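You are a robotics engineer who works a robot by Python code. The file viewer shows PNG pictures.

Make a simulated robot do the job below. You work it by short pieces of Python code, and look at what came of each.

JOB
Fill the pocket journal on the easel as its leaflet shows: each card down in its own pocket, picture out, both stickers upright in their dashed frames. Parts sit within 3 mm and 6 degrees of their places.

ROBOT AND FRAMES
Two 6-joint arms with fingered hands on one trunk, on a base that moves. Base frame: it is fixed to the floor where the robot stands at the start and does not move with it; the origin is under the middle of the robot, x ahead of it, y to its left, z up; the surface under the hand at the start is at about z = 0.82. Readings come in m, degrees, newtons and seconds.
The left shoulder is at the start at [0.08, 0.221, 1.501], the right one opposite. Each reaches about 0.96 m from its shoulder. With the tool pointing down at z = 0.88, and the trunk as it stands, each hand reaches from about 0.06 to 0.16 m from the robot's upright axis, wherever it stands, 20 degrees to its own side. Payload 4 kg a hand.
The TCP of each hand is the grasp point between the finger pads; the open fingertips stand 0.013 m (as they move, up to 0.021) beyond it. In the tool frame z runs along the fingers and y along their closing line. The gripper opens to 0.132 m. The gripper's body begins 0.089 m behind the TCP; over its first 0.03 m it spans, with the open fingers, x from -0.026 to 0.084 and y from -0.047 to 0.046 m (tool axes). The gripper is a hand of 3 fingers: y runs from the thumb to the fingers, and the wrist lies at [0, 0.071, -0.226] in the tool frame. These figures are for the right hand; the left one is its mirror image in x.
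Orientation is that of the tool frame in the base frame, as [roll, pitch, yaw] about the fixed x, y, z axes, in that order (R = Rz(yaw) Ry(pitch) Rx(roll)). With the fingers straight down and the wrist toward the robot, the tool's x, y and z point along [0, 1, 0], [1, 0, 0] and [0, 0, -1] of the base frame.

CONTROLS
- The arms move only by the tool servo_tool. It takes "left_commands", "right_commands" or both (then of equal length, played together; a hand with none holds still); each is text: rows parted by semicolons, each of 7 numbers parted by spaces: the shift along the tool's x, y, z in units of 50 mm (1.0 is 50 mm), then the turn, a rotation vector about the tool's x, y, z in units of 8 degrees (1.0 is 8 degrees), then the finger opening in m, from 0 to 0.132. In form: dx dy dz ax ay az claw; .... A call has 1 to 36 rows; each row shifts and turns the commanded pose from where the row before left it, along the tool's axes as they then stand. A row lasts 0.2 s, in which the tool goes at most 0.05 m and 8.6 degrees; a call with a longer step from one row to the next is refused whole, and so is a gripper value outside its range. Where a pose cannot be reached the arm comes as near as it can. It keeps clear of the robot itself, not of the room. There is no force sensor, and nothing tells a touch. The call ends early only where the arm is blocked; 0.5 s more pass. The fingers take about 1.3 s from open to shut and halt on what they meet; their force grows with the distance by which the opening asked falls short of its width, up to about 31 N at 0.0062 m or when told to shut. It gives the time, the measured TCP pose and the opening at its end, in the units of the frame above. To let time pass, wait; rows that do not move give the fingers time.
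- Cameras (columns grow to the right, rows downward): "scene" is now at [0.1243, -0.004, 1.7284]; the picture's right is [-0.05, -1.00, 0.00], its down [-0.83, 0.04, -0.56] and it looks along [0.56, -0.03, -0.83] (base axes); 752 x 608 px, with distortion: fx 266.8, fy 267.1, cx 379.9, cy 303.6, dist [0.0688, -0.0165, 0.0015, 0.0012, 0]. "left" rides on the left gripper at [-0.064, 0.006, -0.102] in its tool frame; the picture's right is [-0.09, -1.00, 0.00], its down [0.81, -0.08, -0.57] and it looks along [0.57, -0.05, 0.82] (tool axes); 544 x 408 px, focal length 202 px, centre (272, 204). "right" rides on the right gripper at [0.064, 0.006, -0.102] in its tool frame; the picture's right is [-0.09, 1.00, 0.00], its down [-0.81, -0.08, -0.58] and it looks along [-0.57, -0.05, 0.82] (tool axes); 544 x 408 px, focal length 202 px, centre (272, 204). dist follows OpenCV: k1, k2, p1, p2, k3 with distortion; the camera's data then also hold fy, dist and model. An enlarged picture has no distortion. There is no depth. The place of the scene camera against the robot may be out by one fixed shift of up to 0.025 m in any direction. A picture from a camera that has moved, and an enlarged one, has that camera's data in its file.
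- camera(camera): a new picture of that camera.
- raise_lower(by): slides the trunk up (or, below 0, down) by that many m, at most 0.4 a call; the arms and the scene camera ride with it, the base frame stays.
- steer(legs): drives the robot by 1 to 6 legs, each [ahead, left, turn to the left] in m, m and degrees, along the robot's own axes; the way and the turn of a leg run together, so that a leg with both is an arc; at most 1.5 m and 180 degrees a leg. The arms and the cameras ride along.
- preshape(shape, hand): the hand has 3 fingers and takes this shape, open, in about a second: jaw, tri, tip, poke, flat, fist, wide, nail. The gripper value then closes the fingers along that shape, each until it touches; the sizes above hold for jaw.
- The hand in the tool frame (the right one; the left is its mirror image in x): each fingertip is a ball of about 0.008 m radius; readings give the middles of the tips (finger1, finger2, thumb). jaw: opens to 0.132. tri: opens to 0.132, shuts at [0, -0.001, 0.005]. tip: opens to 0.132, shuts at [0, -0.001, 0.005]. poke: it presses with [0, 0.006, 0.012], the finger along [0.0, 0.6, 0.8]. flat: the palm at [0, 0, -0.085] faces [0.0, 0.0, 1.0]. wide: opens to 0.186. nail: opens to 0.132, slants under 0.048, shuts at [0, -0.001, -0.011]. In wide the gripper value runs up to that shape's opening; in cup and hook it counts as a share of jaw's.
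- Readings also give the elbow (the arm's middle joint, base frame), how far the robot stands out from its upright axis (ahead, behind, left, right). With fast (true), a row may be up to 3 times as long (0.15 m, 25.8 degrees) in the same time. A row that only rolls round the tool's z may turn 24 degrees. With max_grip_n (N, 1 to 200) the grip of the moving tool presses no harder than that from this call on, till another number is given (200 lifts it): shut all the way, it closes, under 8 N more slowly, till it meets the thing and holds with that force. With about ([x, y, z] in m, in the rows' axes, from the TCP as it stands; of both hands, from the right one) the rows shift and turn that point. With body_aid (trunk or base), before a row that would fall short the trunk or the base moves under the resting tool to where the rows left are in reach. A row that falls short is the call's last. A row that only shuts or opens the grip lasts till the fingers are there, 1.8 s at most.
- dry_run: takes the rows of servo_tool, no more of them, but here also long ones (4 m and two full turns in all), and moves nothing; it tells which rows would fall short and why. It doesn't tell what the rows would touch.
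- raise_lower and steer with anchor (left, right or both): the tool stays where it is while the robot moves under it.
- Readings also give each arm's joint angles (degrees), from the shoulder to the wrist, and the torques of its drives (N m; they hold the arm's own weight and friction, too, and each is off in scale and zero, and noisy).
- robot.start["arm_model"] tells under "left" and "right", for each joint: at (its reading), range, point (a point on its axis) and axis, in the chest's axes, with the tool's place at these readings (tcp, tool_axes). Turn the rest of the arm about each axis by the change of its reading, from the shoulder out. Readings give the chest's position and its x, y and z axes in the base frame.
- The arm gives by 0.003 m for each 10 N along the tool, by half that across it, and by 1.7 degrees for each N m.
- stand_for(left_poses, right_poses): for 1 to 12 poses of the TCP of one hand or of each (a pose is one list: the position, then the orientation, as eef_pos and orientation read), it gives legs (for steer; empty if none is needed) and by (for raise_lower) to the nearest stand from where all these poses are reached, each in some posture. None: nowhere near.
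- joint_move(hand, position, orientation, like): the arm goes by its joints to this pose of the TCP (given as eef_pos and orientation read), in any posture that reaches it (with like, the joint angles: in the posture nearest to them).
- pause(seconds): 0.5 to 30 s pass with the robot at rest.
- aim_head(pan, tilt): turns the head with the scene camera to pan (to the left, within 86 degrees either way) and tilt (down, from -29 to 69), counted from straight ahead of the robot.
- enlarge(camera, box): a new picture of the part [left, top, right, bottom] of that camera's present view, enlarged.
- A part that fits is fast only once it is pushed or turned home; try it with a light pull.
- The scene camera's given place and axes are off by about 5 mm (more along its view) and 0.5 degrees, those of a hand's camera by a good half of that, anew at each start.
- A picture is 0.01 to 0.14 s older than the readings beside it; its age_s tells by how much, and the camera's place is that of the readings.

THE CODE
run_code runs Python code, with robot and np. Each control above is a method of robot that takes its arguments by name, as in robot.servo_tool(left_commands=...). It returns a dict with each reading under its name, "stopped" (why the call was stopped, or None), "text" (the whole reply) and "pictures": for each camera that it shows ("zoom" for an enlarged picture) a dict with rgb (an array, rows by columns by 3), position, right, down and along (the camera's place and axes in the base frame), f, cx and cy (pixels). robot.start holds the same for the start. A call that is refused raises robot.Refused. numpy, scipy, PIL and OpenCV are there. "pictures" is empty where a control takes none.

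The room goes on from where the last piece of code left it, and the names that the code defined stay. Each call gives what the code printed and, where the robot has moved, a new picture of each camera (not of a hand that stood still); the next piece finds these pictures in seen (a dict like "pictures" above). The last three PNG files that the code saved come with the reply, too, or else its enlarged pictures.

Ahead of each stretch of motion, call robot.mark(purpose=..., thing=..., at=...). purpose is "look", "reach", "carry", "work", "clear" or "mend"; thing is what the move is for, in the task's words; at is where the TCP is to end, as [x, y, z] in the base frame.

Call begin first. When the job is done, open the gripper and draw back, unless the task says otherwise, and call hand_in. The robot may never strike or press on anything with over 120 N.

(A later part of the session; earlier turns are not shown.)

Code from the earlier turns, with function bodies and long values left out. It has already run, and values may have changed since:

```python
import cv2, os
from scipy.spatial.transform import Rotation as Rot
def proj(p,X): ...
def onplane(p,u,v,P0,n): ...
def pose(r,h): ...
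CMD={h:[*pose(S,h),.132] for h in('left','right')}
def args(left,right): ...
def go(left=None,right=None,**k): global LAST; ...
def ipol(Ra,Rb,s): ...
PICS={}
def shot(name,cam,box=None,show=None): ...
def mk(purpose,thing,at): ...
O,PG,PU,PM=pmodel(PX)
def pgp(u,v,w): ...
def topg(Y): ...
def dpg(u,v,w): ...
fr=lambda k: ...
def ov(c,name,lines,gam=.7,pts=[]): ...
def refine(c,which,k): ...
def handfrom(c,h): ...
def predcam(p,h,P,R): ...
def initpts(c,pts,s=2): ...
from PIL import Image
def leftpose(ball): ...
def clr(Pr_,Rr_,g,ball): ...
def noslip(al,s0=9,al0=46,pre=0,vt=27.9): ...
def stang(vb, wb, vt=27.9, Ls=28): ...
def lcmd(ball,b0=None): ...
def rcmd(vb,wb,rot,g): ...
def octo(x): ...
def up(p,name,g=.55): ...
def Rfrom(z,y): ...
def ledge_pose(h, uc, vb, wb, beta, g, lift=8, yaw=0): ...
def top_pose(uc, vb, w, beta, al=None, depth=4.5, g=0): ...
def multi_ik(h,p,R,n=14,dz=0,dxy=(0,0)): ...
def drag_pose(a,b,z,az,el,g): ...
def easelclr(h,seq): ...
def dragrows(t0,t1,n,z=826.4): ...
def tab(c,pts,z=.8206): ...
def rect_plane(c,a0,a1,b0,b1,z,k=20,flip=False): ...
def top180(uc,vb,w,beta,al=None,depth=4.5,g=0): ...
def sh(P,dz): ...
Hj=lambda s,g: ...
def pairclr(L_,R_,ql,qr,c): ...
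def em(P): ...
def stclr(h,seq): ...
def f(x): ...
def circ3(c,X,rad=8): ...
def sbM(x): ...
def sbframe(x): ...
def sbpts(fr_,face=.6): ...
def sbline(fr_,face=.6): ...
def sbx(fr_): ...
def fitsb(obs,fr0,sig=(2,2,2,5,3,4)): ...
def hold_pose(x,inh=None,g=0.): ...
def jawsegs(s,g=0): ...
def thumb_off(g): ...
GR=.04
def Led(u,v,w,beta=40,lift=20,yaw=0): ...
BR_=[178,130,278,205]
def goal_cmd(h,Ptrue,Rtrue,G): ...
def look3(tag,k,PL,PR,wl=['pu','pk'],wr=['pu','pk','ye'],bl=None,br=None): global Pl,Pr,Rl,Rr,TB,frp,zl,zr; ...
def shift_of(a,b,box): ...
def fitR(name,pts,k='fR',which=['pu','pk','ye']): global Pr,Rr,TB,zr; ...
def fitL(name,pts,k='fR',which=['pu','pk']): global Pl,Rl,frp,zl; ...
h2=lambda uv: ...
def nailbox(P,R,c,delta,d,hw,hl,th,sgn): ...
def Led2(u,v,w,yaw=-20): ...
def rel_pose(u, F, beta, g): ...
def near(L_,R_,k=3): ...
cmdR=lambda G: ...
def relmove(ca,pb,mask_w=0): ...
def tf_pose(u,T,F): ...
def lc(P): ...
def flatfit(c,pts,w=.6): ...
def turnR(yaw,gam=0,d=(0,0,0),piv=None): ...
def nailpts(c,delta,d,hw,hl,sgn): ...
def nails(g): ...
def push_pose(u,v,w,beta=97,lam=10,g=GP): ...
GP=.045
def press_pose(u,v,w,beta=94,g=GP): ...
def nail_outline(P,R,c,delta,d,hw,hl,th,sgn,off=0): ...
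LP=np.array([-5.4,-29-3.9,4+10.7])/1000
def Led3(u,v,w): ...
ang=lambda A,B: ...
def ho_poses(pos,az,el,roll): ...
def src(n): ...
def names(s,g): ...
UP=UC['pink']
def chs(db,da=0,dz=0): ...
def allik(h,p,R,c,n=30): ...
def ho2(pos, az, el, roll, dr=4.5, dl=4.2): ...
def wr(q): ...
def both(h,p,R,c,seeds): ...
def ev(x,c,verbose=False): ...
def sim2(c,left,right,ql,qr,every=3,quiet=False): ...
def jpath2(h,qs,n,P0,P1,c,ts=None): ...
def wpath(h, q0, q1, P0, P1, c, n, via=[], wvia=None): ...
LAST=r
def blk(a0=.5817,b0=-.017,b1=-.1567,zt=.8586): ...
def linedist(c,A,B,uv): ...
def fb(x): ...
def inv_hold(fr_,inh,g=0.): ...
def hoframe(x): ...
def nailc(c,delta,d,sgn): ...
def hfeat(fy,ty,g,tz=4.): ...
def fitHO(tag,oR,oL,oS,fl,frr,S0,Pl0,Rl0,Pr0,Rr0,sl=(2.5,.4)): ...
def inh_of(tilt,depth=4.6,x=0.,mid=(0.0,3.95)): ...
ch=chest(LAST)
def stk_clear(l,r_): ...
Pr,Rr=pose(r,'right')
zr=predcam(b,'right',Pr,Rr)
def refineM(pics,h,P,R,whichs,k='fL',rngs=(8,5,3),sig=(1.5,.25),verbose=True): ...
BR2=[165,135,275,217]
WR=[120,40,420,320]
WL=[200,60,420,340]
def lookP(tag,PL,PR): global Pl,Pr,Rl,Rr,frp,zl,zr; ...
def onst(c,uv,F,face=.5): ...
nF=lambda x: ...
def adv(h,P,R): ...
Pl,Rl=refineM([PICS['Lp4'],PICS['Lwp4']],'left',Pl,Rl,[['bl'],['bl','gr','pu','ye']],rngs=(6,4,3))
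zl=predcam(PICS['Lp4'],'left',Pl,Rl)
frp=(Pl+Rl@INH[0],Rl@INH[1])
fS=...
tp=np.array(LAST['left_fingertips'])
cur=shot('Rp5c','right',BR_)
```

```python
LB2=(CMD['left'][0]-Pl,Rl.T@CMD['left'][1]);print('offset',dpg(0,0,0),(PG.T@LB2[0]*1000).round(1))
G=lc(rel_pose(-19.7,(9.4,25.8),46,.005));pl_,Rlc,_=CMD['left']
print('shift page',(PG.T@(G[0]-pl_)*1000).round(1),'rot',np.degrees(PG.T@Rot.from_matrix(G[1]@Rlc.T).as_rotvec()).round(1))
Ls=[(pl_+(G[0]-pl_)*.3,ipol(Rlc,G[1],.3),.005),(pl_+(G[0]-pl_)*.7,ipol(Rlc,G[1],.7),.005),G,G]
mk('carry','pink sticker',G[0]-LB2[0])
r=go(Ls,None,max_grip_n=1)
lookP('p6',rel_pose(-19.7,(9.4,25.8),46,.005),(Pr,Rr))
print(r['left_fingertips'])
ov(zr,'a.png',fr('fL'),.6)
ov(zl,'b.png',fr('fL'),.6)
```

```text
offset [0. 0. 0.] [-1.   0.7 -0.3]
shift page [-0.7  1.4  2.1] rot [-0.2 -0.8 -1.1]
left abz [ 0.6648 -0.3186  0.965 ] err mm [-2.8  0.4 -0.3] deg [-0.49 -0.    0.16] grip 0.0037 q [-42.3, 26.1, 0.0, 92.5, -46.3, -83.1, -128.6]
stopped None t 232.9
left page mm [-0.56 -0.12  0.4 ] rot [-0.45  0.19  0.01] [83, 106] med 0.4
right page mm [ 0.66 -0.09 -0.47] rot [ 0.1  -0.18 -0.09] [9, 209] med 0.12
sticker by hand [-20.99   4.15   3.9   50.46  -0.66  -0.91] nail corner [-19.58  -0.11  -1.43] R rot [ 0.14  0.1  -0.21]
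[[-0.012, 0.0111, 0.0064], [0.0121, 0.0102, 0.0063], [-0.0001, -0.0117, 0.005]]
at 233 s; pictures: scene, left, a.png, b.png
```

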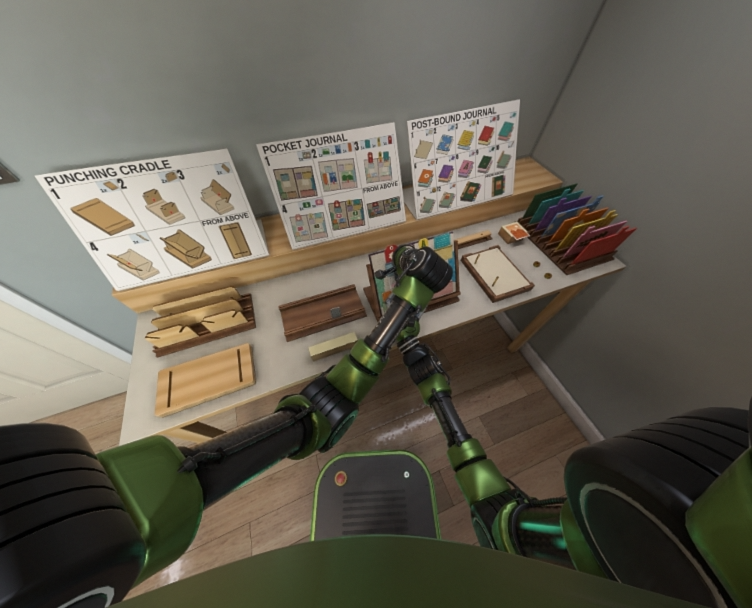

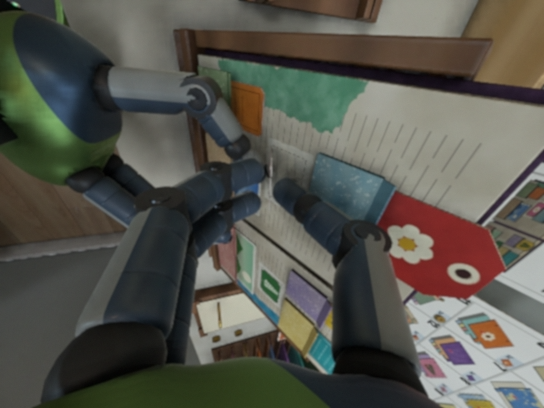

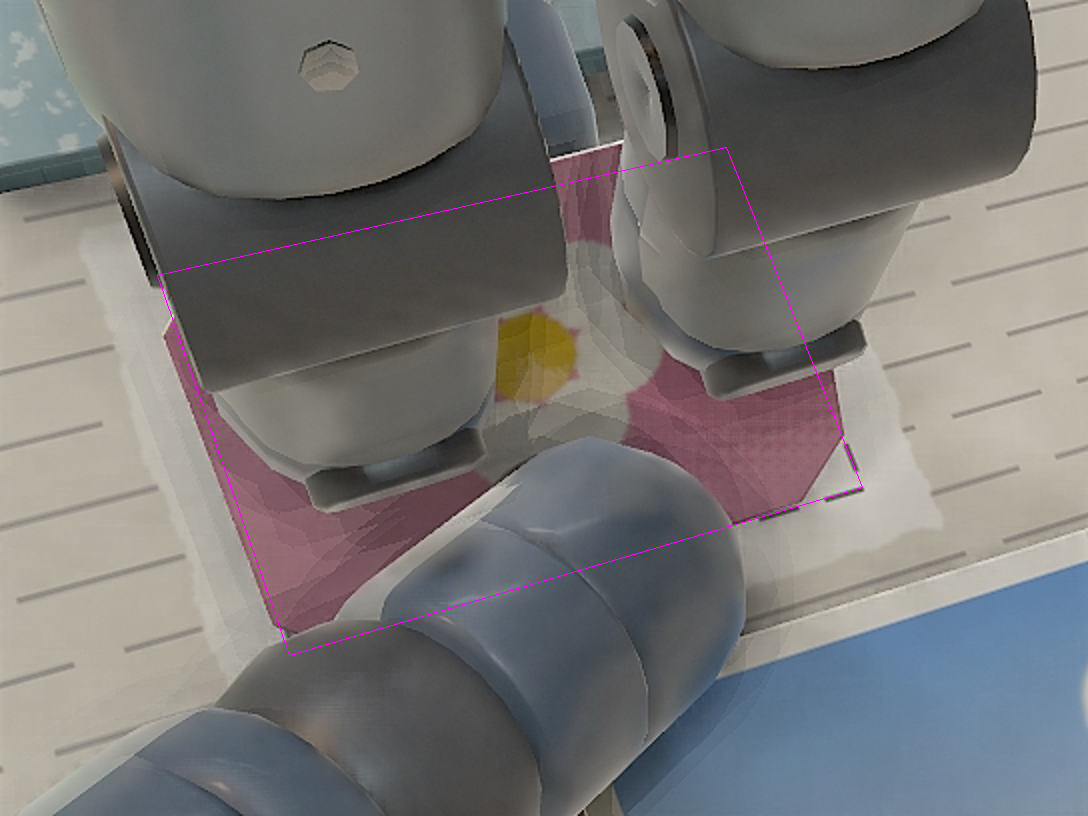

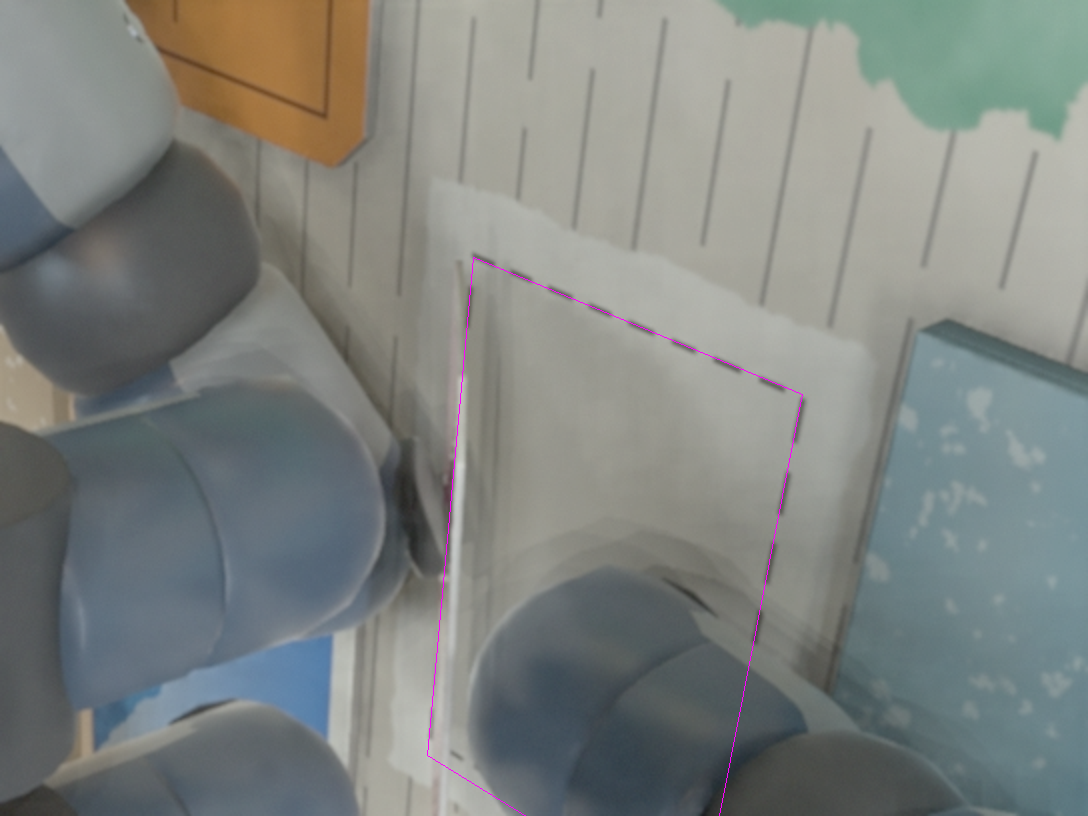

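```python
f0=sbframe(np.array([-20,0.5,.5,46,0,0]))
fS=fitsb([(zr,.5,dict(LL=(275,625),UL=(165,337),BR=(802,503),LR=(844,433)),2),(zl,0.,dict(LL=(459,262)),2)],f0,(1.5,1.5,1.,4,3,3))
print(sbx(fS).round(2));print({k:topg(v).round(1).tolist() for k,v in sbpts(fS,0).items()})
tp=np.array(LAST['left_fingertips']);print('L balls page',[topg(Pl+Rl@t).round(1).tolist() for t in tp]);print('in sticker frame',[(fS[1].T@(Pl+Rl@t-fS[0])*1000).round(1).tolist() for t in tp])
ov(zr,'a.png',fr('fL')+sbline(fS),.6);ov(zl,'b.png',fr('fL')+sbline(fS,0),.6)
```

```text
d [-0.77 -0.85  0.33 -0.52  2.05  1.85] res [-0.5  0.6 -0.7  0.2 -0.3 -0.4 -0.3  1.  -0.   2.5]
[-20.77  -0.33   0.12  45.44   2.04   1.86]
{'BL': [-36.7, -1.1, 0.1], 'BR': [-4.8, 0.4, 0.1], 'LL': [-40.9, 1.5, 3.0], 'LR': [-0.9, 3.4, 2.9], 'UL': [-41.5, 15.5, 17.3], 'UR': [-1.6, 17.4, 17.2], 'TL': [-37.7, 18.5, 20.1], 'TR': [-5.7, 20.1, 20.1]}
L balls page [[-32.3, 7.8, 25.9], [-8.2, 8.5, 25.3], [-20.4, 25.0, 10.9]]
in sticker frame [[-11.1, 24.4, 11.9], [13.0, 23.7, 11.8], [1.6, 25.4, -10.5]]
at 233 s; pictures: a.png, b.png
```

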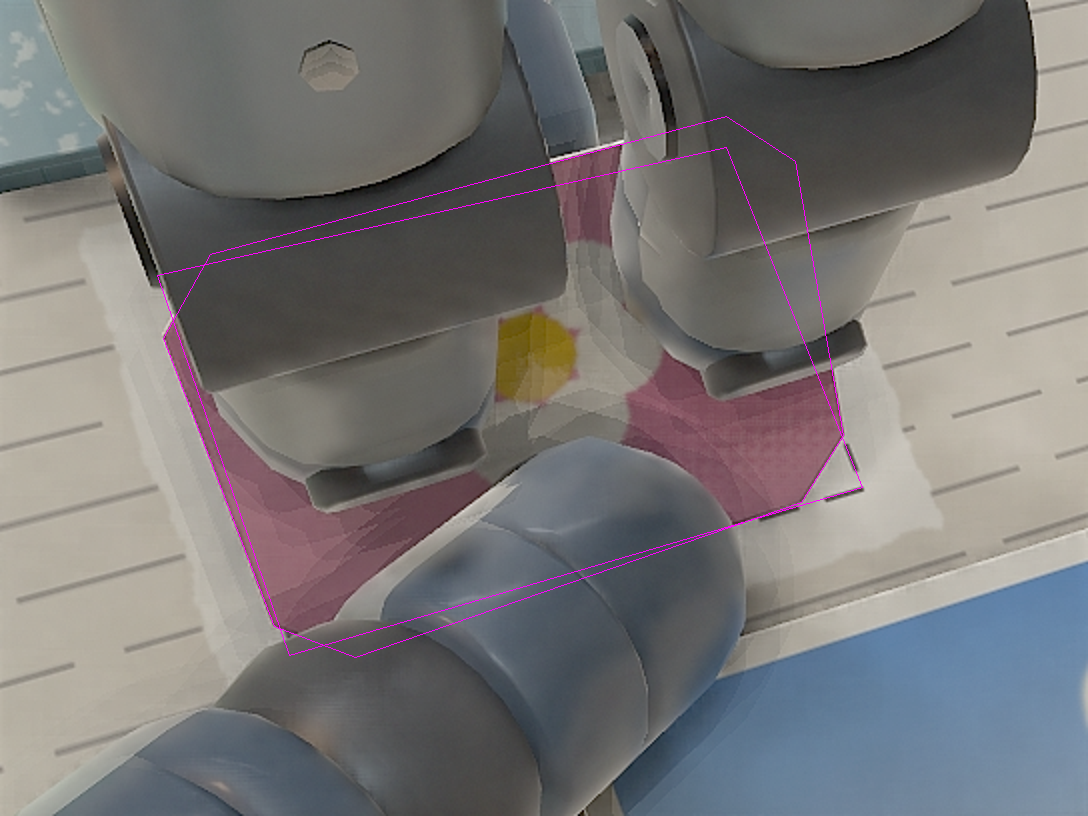

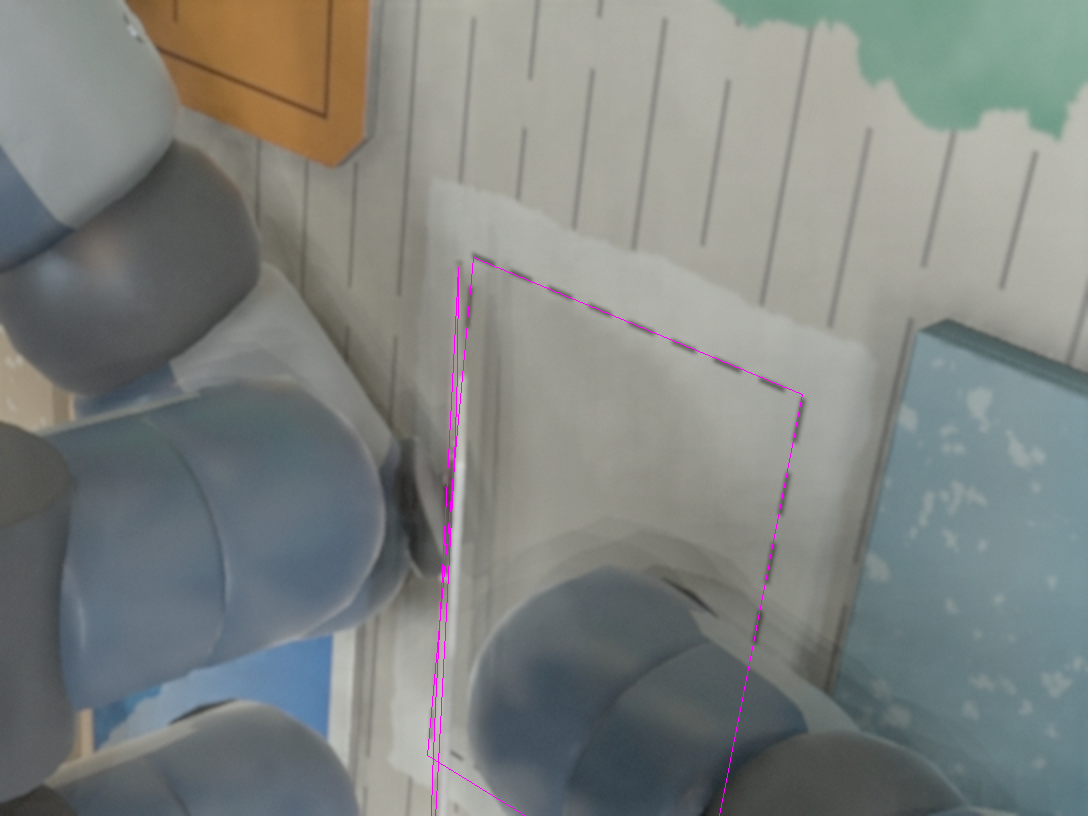

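```python
print('nail corner seen by left cam',topg(onplane(zl,*h2((441,575)),pgp(0,0,.3),PG[:,2])).round(1))
LB2=(CMD['left'][0]-Pl,Rl.T@CMD['left'][1]);print((PG.T@LB2[0]*1000).round(1))
def relT(u,F,b,g,turn):
    p,R,g=rel_pose(u,F,b,g);c_=pgp(u,*F);Q=Rot.from_rotvec(PG[:,2]*np.radians(turn)).as_matrix();return c_+Q@(p-c_),Q@R,g
SW=[((10.3,26.7),47,.005),((11.1,26.8),51,.005),((10.8,27.0),56,.0085),((10.8,26.2),62,.0085),((11,25.3),68,.012),((11.5,24.3),73,.012),((12.6,23.1),77,.0155),((14.2,21.9),80.5,.0155),((15.8,20.6),83.5,.0155),((17.2,19.4),86,.0155),((18.4,18.2),88,.0155),((19.4,17),89.5,.0155)]
TS=[relT(-20.3,F,b,g,-1.5*min(1,(i+1)/4)) for i,(F,b,g) in enumerate(SW)]
Ls=[lc(P) for P in TS];Ls+=[Ls[-1]]
qL1=np.array(LAST['left_joint angles']);qR1=np.array(LAST['right_joint angles'])
sim2(ch,TS,[(Pr,Rr,GR)],qL1,qR1,1)
t=robot.dry_run(**args(Ls,None))['text'];print(t[:60])
```

```text
nail corner seen by left cam [-16.2  -0.1   0.3]
[-0.5  0.8 -0.7]
row arm Lpage Rpage Rtab Rblk Reas Lmar Rmar ikerr qr567 ql567
[[   0    7    3    1   34   95   32   31   52    0  -35   33  120  -48  -84 -129]
 [   1    7    5    1   34   95   32   33   52    0  -35   33  120  -52  -82 -127]
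 [   2    7    3    1   34   95   32   36   52    0  -35   33  120  -57  -79 -125]
 [   3    7    4    1   34   95   32   39   52    0  -35   33  120  -63  -76 -122]
 [   4    7    4    1   34   95   32   41   52    0  -35   33  120  -70  -74 -118]
 [   5    7    5    1   34   95   32   43   52    0  -35   33  120  -75  -72 -114]
 [   6    7    5    1   34   95   32   45   52    0  -35   33  120  -80  -70 -111]
 [   7    7    6    1   34   95   32   46   52    0  -35   33  120  -84  -69 -108]
 [   8    7    6    1   34   95   32   46   52    0  -35   33  120  -88  -69 -105]
 [   9    7    6    1   34   95   32   47   52    0  -35   33  120  -91  -68 -103]
 [  10    6    6    1   34   95   32   47   52    0  -35   33  120  -94  -68 -101]
 [  11    6    6    1   34   95   32   47   52    0  -35   33  120  -96  -68  -99]]
min [ 5.6  2.6  1.4 34.1 95.1 32.3 31.1 52.4] ql [-52.  18.   0.  83. -96. -68. -99.] qr [-13. -11.   0.  89. -35.  33. 120.]
every row is in reach
left fingertips at the last pose, as n
at 233 s; pictures: scene
```

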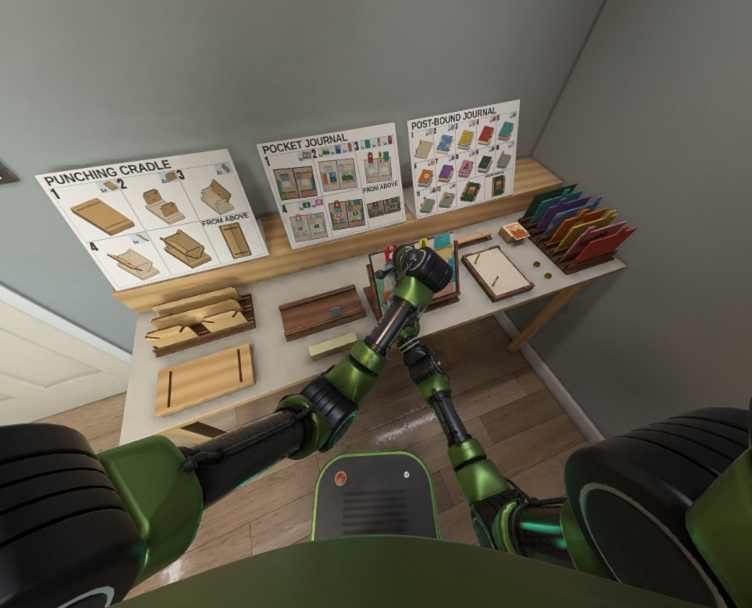

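```python
mk('work','pink sticker',TS[-1][0])
r=go(Ls,None,max_grip_n=1)
BL2=[215,110,335,200]
lookP('p7',TS[-1],(Pr,Rr))
ov(zr,'a.png',fr('fL'),.6)
pz=shot('Lp7b','left',[195,110,335,215]);zlb=predcam(pz,'left',Pl,Rl);ov(zlb,'b.png',fr('fL'),.6)
```

```text
left abz [ 0.6742 -0.3178  0.9788] err mm [-1.9  1.9  1. ] deg [-0.43  0.12 -0.23] grip 0.0152 q [-51.4, 15.3, 0.0, 85.8, -97.0, -65.7, -98.1]
stopped None t 236.0
left page mm [-0.72  1.21  0.15] rot [-0.24 -0.59 -0.12] [137, 126] med 0.14
right page mm [0.02 0.09 0.08] rot [ 0.08  0.03 -0.01] [7, 189] med 0.12
sticker by hand [-20.98  37.6   -2.6   94.21  -2.35  -0.06] nail corner [-19.58   0.01  -1.31] R rot [ 0.23  0.13 -0.21]
at 236 s; pictures: scene, left, a.png, b.png
```

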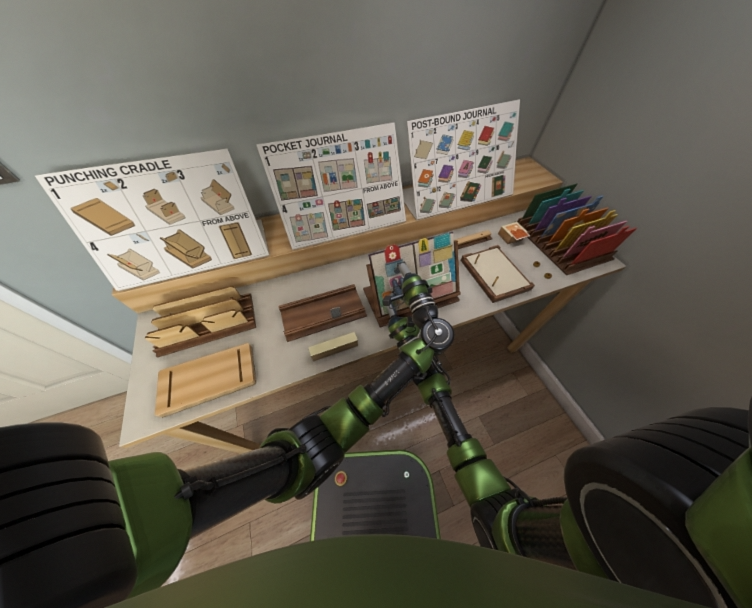

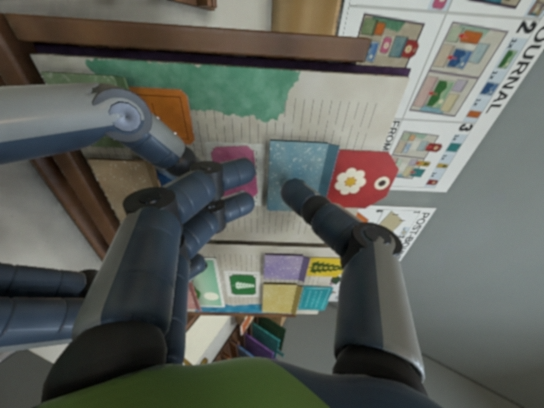

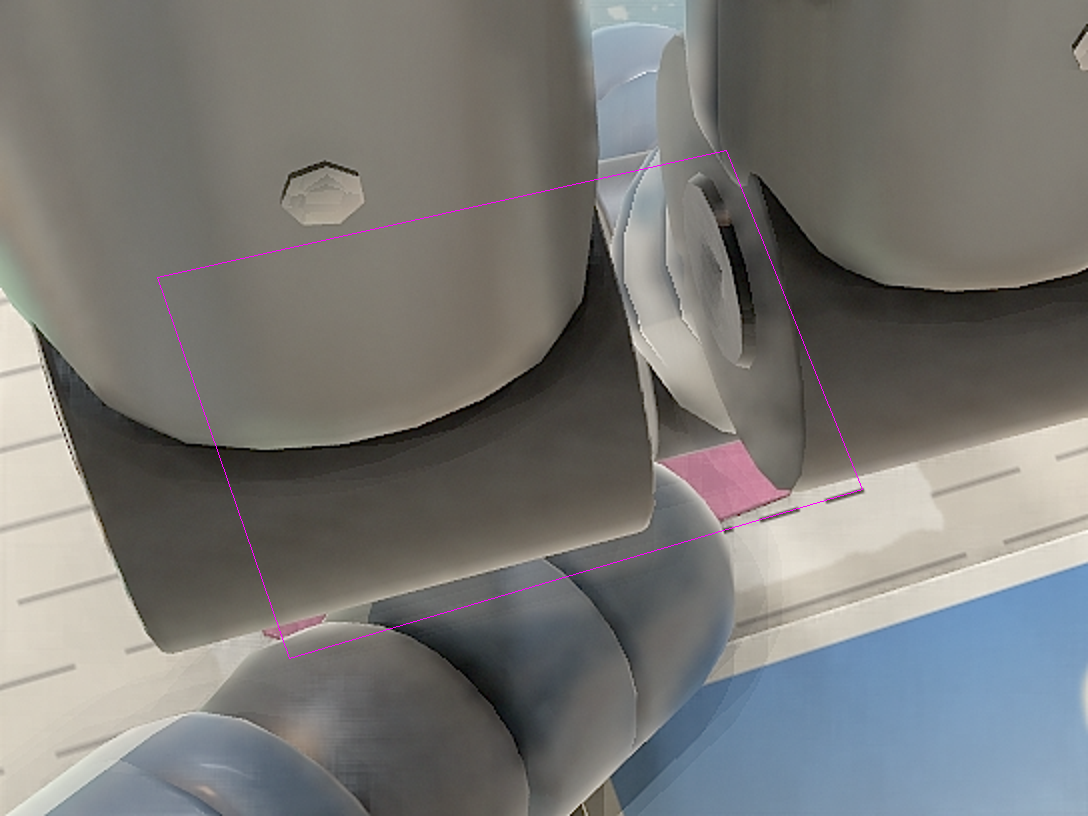

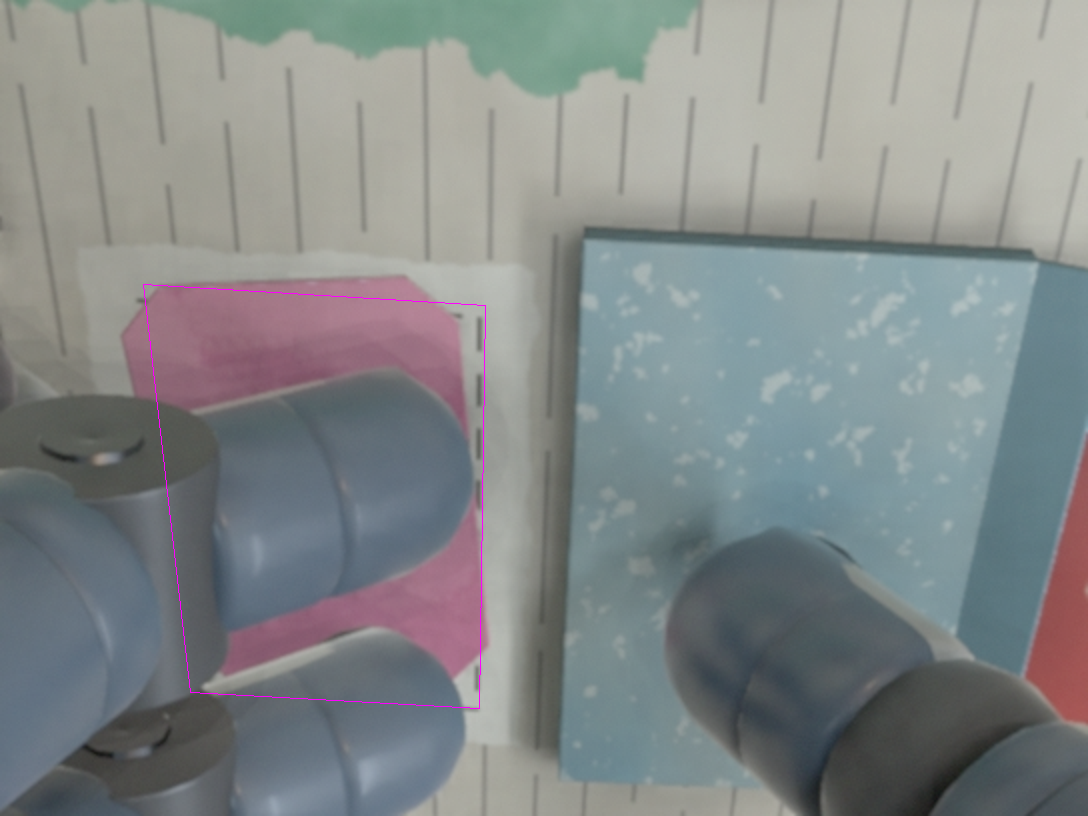

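```python
def refineP(c,which,k,skip=None):
    return refine(c,which,k)
zlb=initpts(predcam(pz,'left',Pl,Rl),{'fLBL':(136,299),'fLTL':(480,317),'blBL':(585,238),'blBR':(560,779),'blTL':(1036,262)})
Pl,Rl=handfrom(zlb,'left')
Pl,Rl=refineM([PICS['Lwp7']],'left',Pl,Rl,[['bl','gr','pu','ye','pk']],rngs=(4,3))
zlb=initpts(predcam(pz,'left',Pl,Rl),{'fLBL':(136,299),'fLTL':(480,317),'blBL':(585,238),'blBR':(560,779),'blTL':(1036,262)});Pl,Rl=handfrom(zlb,'left')
print([ (proj(zlb,PM[k])[0]-h2(uv)).round(1) for k,uv in {'fLBL':(136,299),'fLTL':(480,317),'blBL':(585,238),'blBR':(560,779),'blTL':(1036,262)}.items()])
x=flatfit(zlb,dict(LL=(163,285),BL=(121,338),UL=(405,276),TL=(459,321),TR=(489,645)))
print('target',UP,14.05)
x2=flatfit(zr,dict(LL=(263,633),BR=(790,494)))
ov(zlb,'a.png',fr('fL'),.6)
print('L offset cmd-true',(PG.T@(CMD['left'][0]-Pl)*1000).round(1),np.degrees(PG.T@Rot.from_matrix(CMD['left'][1]@Rl.T).as_rotvec()).round(2))
tp=np.array(LAST['left_fingertips']);print('L balls page',[topg(Pl+Rl@t).round(1).tolist() for t in tp])
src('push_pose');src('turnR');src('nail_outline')
```

```text
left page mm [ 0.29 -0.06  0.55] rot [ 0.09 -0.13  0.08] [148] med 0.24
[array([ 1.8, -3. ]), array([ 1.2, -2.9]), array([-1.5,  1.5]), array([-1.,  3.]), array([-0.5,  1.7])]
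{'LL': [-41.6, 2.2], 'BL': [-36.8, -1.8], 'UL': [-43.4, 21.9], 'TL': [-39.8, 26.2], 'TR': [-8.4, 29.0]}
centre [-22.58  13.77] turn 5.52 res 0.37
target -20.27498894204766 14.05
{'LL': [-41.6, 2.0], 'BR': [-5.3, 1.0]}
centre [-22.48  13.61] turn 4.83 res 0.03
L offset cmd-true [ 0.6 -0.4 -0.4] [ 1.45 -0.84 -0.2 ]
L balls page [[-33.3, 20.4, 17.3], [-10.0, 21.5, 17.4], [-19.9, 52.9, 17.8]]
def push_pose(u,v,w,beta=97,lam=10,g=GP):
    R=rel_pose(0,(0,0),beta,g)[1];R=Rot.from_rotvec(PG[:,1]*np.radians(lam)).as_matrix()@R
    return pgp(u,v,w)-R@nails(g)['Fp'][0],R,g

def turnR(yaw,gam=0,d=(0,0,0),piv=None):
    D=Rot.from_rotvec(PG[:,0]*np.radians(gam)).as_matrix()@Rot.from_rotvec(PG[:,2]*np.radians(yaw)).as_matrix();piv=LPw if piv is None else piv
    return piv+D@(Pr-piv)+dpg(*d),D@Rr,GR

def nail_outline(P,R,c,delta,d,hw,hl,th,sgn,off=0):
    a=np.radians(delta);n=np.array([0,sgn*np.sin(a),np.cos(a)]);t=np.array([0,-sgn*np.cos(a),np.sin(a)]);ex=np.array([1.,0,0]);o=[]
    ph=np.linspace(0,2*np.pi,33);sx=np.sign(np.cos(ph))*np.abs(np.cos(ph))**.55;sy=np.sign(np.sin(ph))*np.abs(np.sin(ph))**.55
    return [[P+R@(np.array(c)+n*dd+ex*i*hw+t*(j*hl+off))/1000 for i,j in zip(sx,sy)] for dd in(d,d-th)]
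at 236 s; pictures: a.png
```

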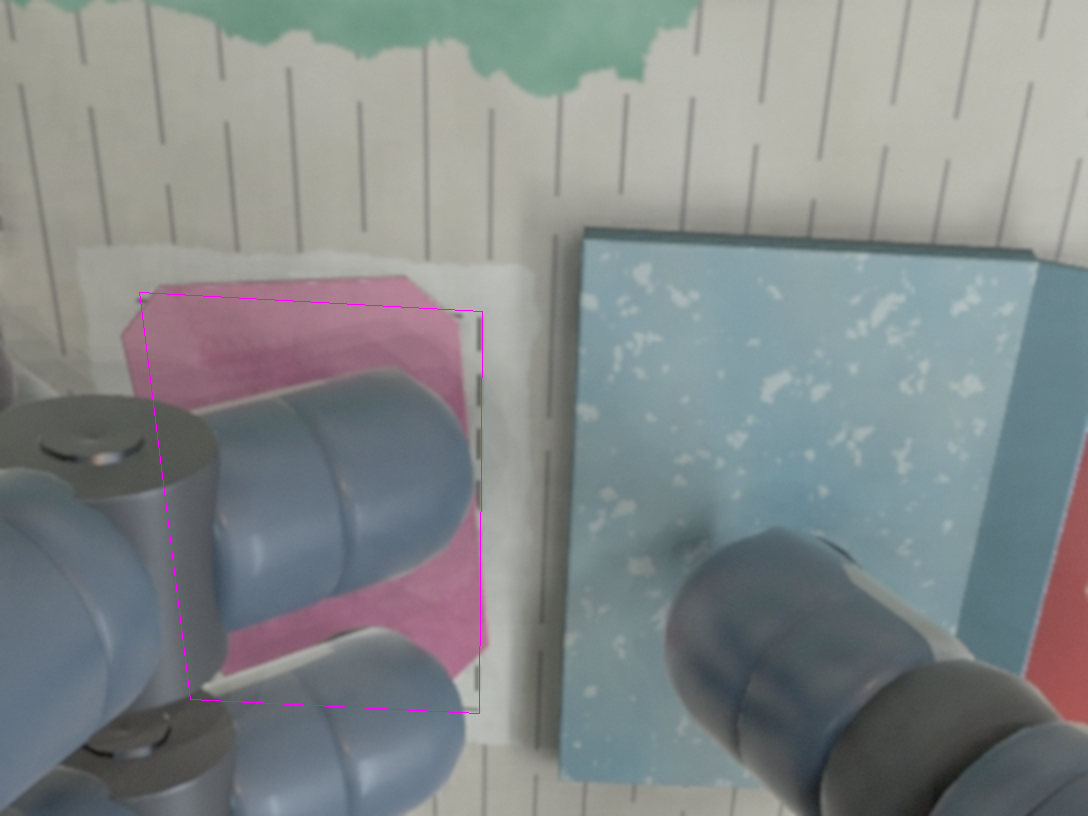

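```python
for k in [k for k in PICS if k[:2] in('Lh','Rh','Lf','Rf')]:
    st=PICS[k]['st'];p,R=pose(st,'left');g=st['left_grip_width'];pr,Rr_=pose(st,'right')
    if st['clock']>176: print(k,st['clock'],round(PICS[k]['f']),'Fp nail',topg(p+R@nails(g)['Fp'][0]).round(1),'g',g,'ledge',topg(pr+Rr_@LP).round(1))
```

```text
Rh8 177.0 1098 Fp nail [130.4   2.8  17.7] g 0.0 ledge [114.6   2.2  -0.5]
Lh8 177.0 998 Fp nail [130.4   2.8  17.7] g 0.0 ledge [114.6   2.2  -0.5]
Rh9 178.2 1098 Fp nail [133.7   3.9  15.9] g 0.0 ledge [115.9   1.2  -0.3]
Lh9 178.2 998 Fp nail [133.7   3.9  15.9] g 0.0 ledge [115.9   1.2  -0.3]
Rh10 179.8 1098 Fp nail [132.2   2.2  21.3] g 0.0045 ledge [116.1   1.1  -0.1]
Lh10 179.8 998 Fp nail [132.2   2.2  21.3] g 0.0045 ledge [116.1   1.1  -0.1]
Rh11 182.7 1098 Fp nail [131.3  18.3   5.5] g 0.0145 ledge [116.2   1.1  -0.3]
Lh11 182.7 998 Fp nail [131.3  18.3   5.5] g 0.0145 ledge [116.2   1.1  -0.3]
Rh12 184.3 1098 Fp nail [87.  22.7  2.4] g 0.0435 ledge [115.9   1.   -0.2]
Lh12 184.3 1143 Fp nail [87.  22.7  2.4] g 0.0435 ledge [115.9   1.   -0.2]
Lf12 184.3 202 Fp nail [87.  22.7  2.4] g 0.0435 ledge [115.9   1.   -0.2]
Rh13 186.0 1098 Fp nail [93.1 21.1 -0.7] g 0.0442 ledge [116.2   1.2  -0.3]
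Lh13 186.0 1143 Fp nail [93.1 21.1 -0.7] g 0.0442 ledge [116.2   1.2  -0.3]
Rh14 187.1 1098 Fp nail [95.4 20.2 -2.2] g 0.0441 ledge [115.    0.8   0.1]
Lh14 187.1 1143 Fp nail [95.4 20.2 -2.2] g 0.0441 ledge [115.    0.8   0.1]
Lh15 189.3 1055 Fp nail [131.   22.3   2.3] g 0.0435 ledge [114.6   0.5   0.2]
Lh16 191.1 1055 Fp nail [131.5  22.8   0.4] g 0.0444 ledge [114.3  -1.2  -1.6]
Lh17 194.0 1055 Fp nail [131.4  27.6  13. ] g 0.043 ledge [113.5  -1.5  -0.1]
Rh17 194.0 1098 Fp nail [131.4  27.6  13. ] g 0.043 ledge [113.5  -1.5  -0.1]
at 236 s; pictures: none, as the robot has not moved
```

```python
ims=[]
for k in('Lh11','Lh12','Lh13','Lh14','Lh15','Lh16'):
    im=(255*(PICS[k]['rgb']/255.)**.6).astype(np.uint8).copy();cv2.putText(im,k,(5,25),0,.8,(255,0,0),2);ims.append(im)
Image.fromarray(np.vstack([np.hstack(ims[:3]),np.hstack(ims[3:])])).save('a.png')
up(PICS['Lh13'],'b.png',.6);up(PICS['Lh14'],'c.png',.6)
```

```text
at 236 s; pictures: a.png, b.png, c.png
```

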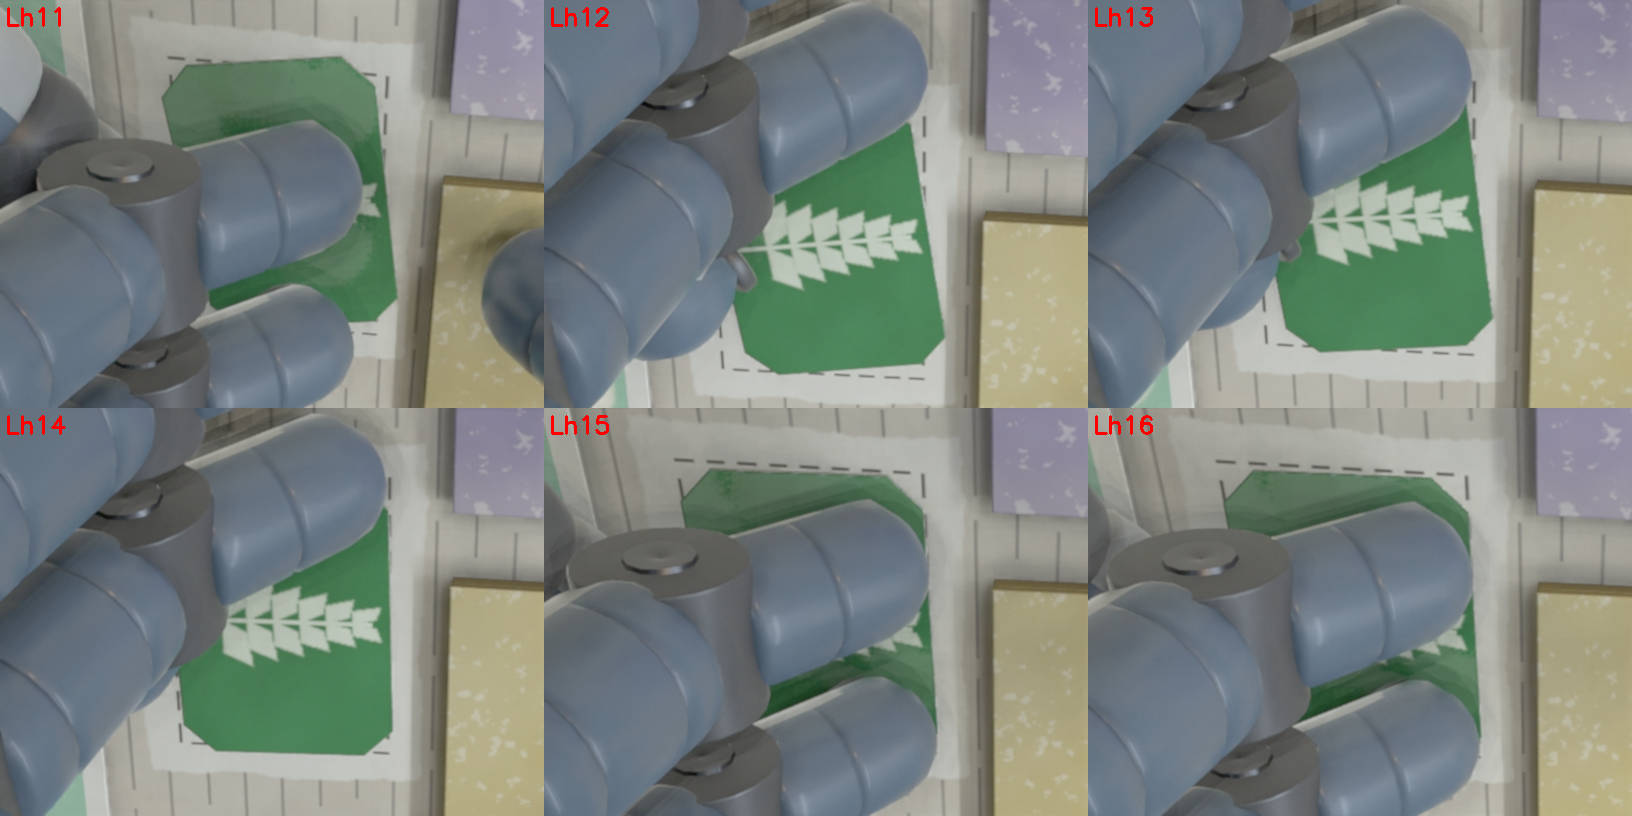

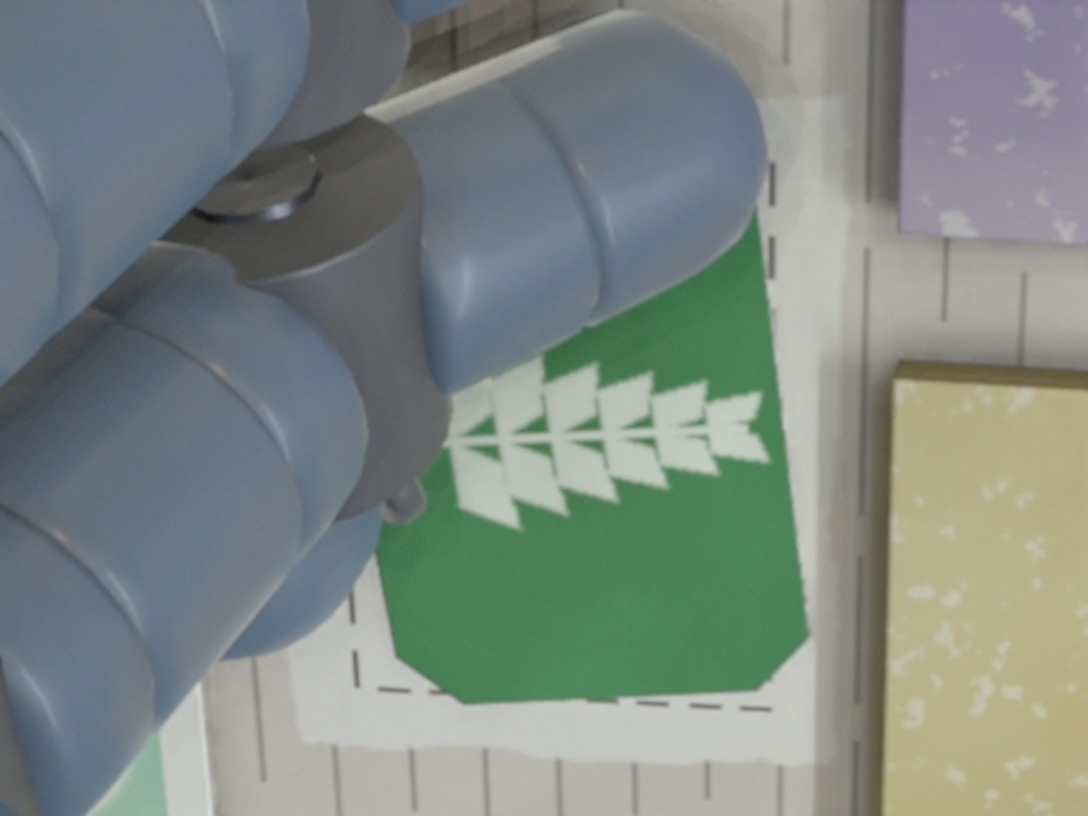

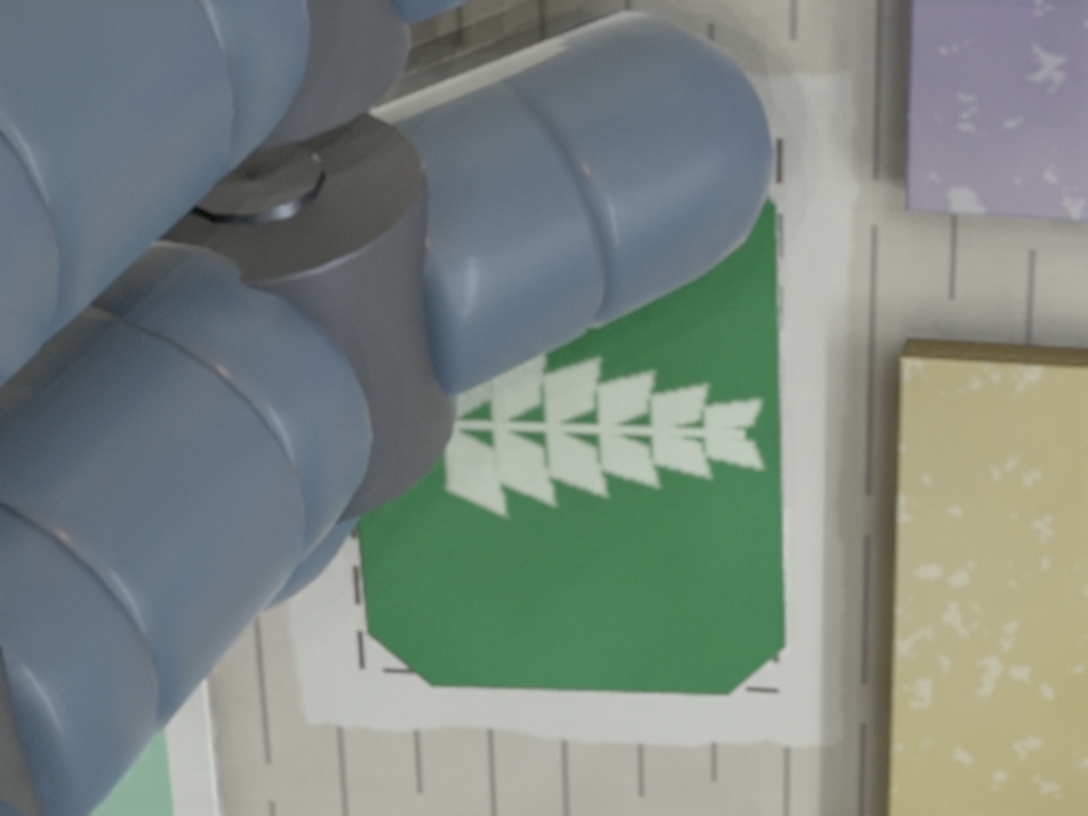

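```python
Pw,Rw=refineM([PICS['Lwp7']],'left',*pose(LAST,'left'),[['bl','gr','pu','ye','pk']],rngs=(8,5,3))
z_=predcam(pz,'left',Pw,Rw);print([ (proj(z_,PM[k])[0]-h2(uv)).round(1) for k,uv in {'fLBL':(136,299),'fLTL':(480,317),'blBL':(585,238),'blBR':(560,779),'blTL':(1036,262)}.items()])
print('nail by wide fit',topg(Pw+Rw@nails(.0155)['Fp'][0]).round(1),'by close fit',topg(Pl+Rl@nails(.0155)['Fp'][0]).round(1),'reading',topg(pose(LAST,'left')[0]+pose(LAST,'left')[1]@nails(.0155)['Fp'][0]).round(1),'cmd',topg(CMD['left'][0]+CMD['left'][1]@nails(.0155)['Fp'][0]).round(1))
Pl,Rl=(Pl+Pw)/2,ipol(Rl,Rw,.5)
LB2=(CMD['left'][0]-Pl,Rl.T@CMD['left'][1]);print((PG.T@LB2[0]*1000).round(1),np.degrees(PG.T@Rot.from_matrix(CMD['left'][1]@Rl.T).as_rotvec()).round(2))
NP=[(-8,20.5,8,89.5,1.2,.019),(-15,22,8.5,90,4,.024),(-24,22.5,8.5,90,7.5,.030),(-33,22.5,8,90.5,11,.036),(-41,22,6.5,91,13.5,.041),(-46,21.5,4,91,15,.045),(-47,21,1.5,91,15,.045),(-46.6,21,-.3,91,15,.045),(-45.2,21,-.8,91,15,.045)]
TS=[push_pose(*x) for x in NP];Ls=[lc(P) for P in TS]
qL1=np.array(LAST['left_joint angles']);qR1=np.array(LAST['right_joint angles'])
sim2(ch,TS,[(Pr,Rr,GR)],qL1,qR1,1);print([near(P,(Pr,Rr,GR),2) for P in TS[::2]])
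for b in(94,97): 
    P=press_pose(-21,22,-4,b);print(b,near(P,(Pr,Rr,GR),2),'thumb',topg(P[0]+P[1]@np.array([0,-.0315,.004])).round(1),pairclr(P,(Pr,Rr,GR),qL1,qR1,ch)[0])
t=robot.dry_run(**args(Ls,None))['text'];print(t[:60])
```

```text
left page mm [ 1.56 -0.48 -0.53] rot [-0.03  0.15  0.12] [141] med 0.11
[array([ 1.8, -3.5]), array([ 2.1, -4.3]), array([0. , 0.4]), array([-0.2, -1. ]), array([-0.1, -0.5])]
nail by wide fit [-4.  19.2  7.5] by close fit [-4.1 19.4  6.9] reading [-5.6 19.6  8.1] cmd [-3.4 19.3  6.3]
[ 0.7 -0.1 -0.7] [ 0.87 -0.3  -0.26]
row arm Lpage Rpage Rtab Rblk Reas Lmar Rmar ikerr qr567 ql567
[[   0    8    7    2   34   95   32   45   52    0  -35   33  120  -96  -70  -99]
 [   1    9    9    2   34   95   32   43   52    0  -35   33  120  -97  -72 -101]
 [   2    9    8    2   34   95   32   40   52    0  -35   33  120  -98  -75 -103]
 [   3    9    8    2   34   95   32   38   52    0  -35   33  120  -99  -77 -104]
 [   4    9    9    2   34   95   32   36   52    0  -35   33  120 -100  -79 -105]
 [   5    8    7    2   34   95   32   35   52    0  -35   33  120 -100  -80 -106]
 [   6    7    5    2   34   95   32   36   52    0  -35   33  120 -100  -79 -105]
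 [   7    7    3    2   34   95   32   36   52    0  -35   33  120 -100  -79 -105]
 [   8    6    2    2   34   95   32   36   52    0  -35   33  120 -100  -79 -105]]
min [ 5.9  2.3  1.5 34.  95.2 32.3 35.4 52.4] ql [ -51.   22.    0.   77. -100.  -79. -105.] qr [-13. -11.   0.  89. -35.  33. 120.]
[[(('Fa0', 'T0'), 7.9), (('Fa0', 'T1'), 7.9)], [(('Fb0', 'T0'), 9.5), (('Fb1', 'T0'), 9.8)], [(('Fb0', 'T0'), 8.9), (('Fb0', 'T1'), 8.9)], [(('Fb0', 'T0'), 7.3), (('Fb0', 'T1'), 7.3)], [(('Fb0', 'T0'), 5.9), (('Fb0', 'T1'), 5.9)]]
94 [(('Fa0', 'T0'), 0.7), (('Fa1', 'T0'), 0.7)] thumb [-21.   83.4  11.4] 1
97 [(('Fa0', 'T0'), -0.8), (('Fa1', 'T0'), -0.8)] thumb [-21.   82.5  14.6] -1
every row is in reach
left fingertips at the last pose, as n
at 236 s; pictures: scene
```

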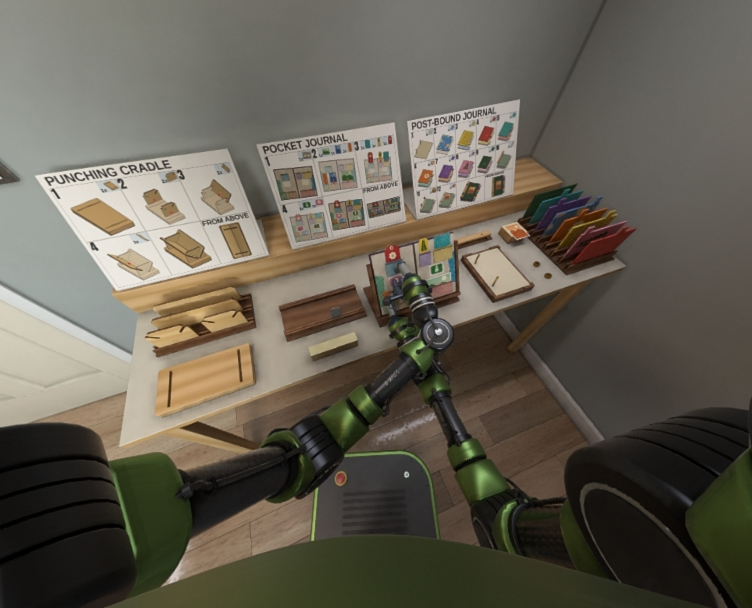

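```python
mk('mend','pink sticker',TS[-1][0])
r=go(Ls,None,max_grip_n=8)
def lookN(tag,PL,boxL=[195,130,335,235]):
    global Pl,Rl,Pr,Rr,zl,zr
    a=shot('L'+tag,'left',boxL);aw=shot('Lw'+tag,'left',WL);b=shot('R'+tag,'right',BR2);bw=shot('Rw'+tag,'right',WR)
    Pl,Rl=refineM([aw],'left',*PL[:2],[['bl','gr','pu','ye','pk']]);Pr,Rr=refineM([bw],'right',Pr,Rr,[['br','gr','pu','ye']],rngs=(5,3),sig=(.7,.1))
    zl=predcam(a,'left',Pl,Rl);zr=predcam(b,'right',Pr,Rr)
    print('Fp nail',topg(Pl+Rl@nails(GP)['Fp'][0]).round(1),'Fm nail',topg(Pl+Rl@nails(GP)['Fm'][1]).round(1),'ledge',topg(Pr+Rr@LP).round(2),LAST['left_fingertips'])
lookN('p8',pose(r,'left'))
ov(zr,'a.png',fr('fL'),.6);ov(zl,'b.png',fr('fL'),.6)
```

```text
left abz [ 0.6841 -0.282   0.9916] err mm [-2.1  0.7  1.9] deg [-0.54  0.02 -0.52] grip 0.0445 q [-51.0, 20.6, 0.0, 79.0, -100.8, -78.6, -104.7]
stopped None t 238.3
left page mm [ 0.67 -0.51 -0.85] rot [-0.    0.12  0.12] [87] med 0.16
right page mm [-0.03  0.05 -0.3 ] rot [ 0.02 -0.01  0.02] [178] med 0.11
Fp nail [-45.   21.3  -0. ] Fm nail [-78.4  21.3   8.4] ledge [-19.61   0.07  -1.61] [[-0.0118, 0.0304, 0.0048], [0.0119, 0.0305, 0.0048], [0.0001, -0.0319, 0.0041]]
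at 238 s; pictures: scene, left, a.png, b.png
```

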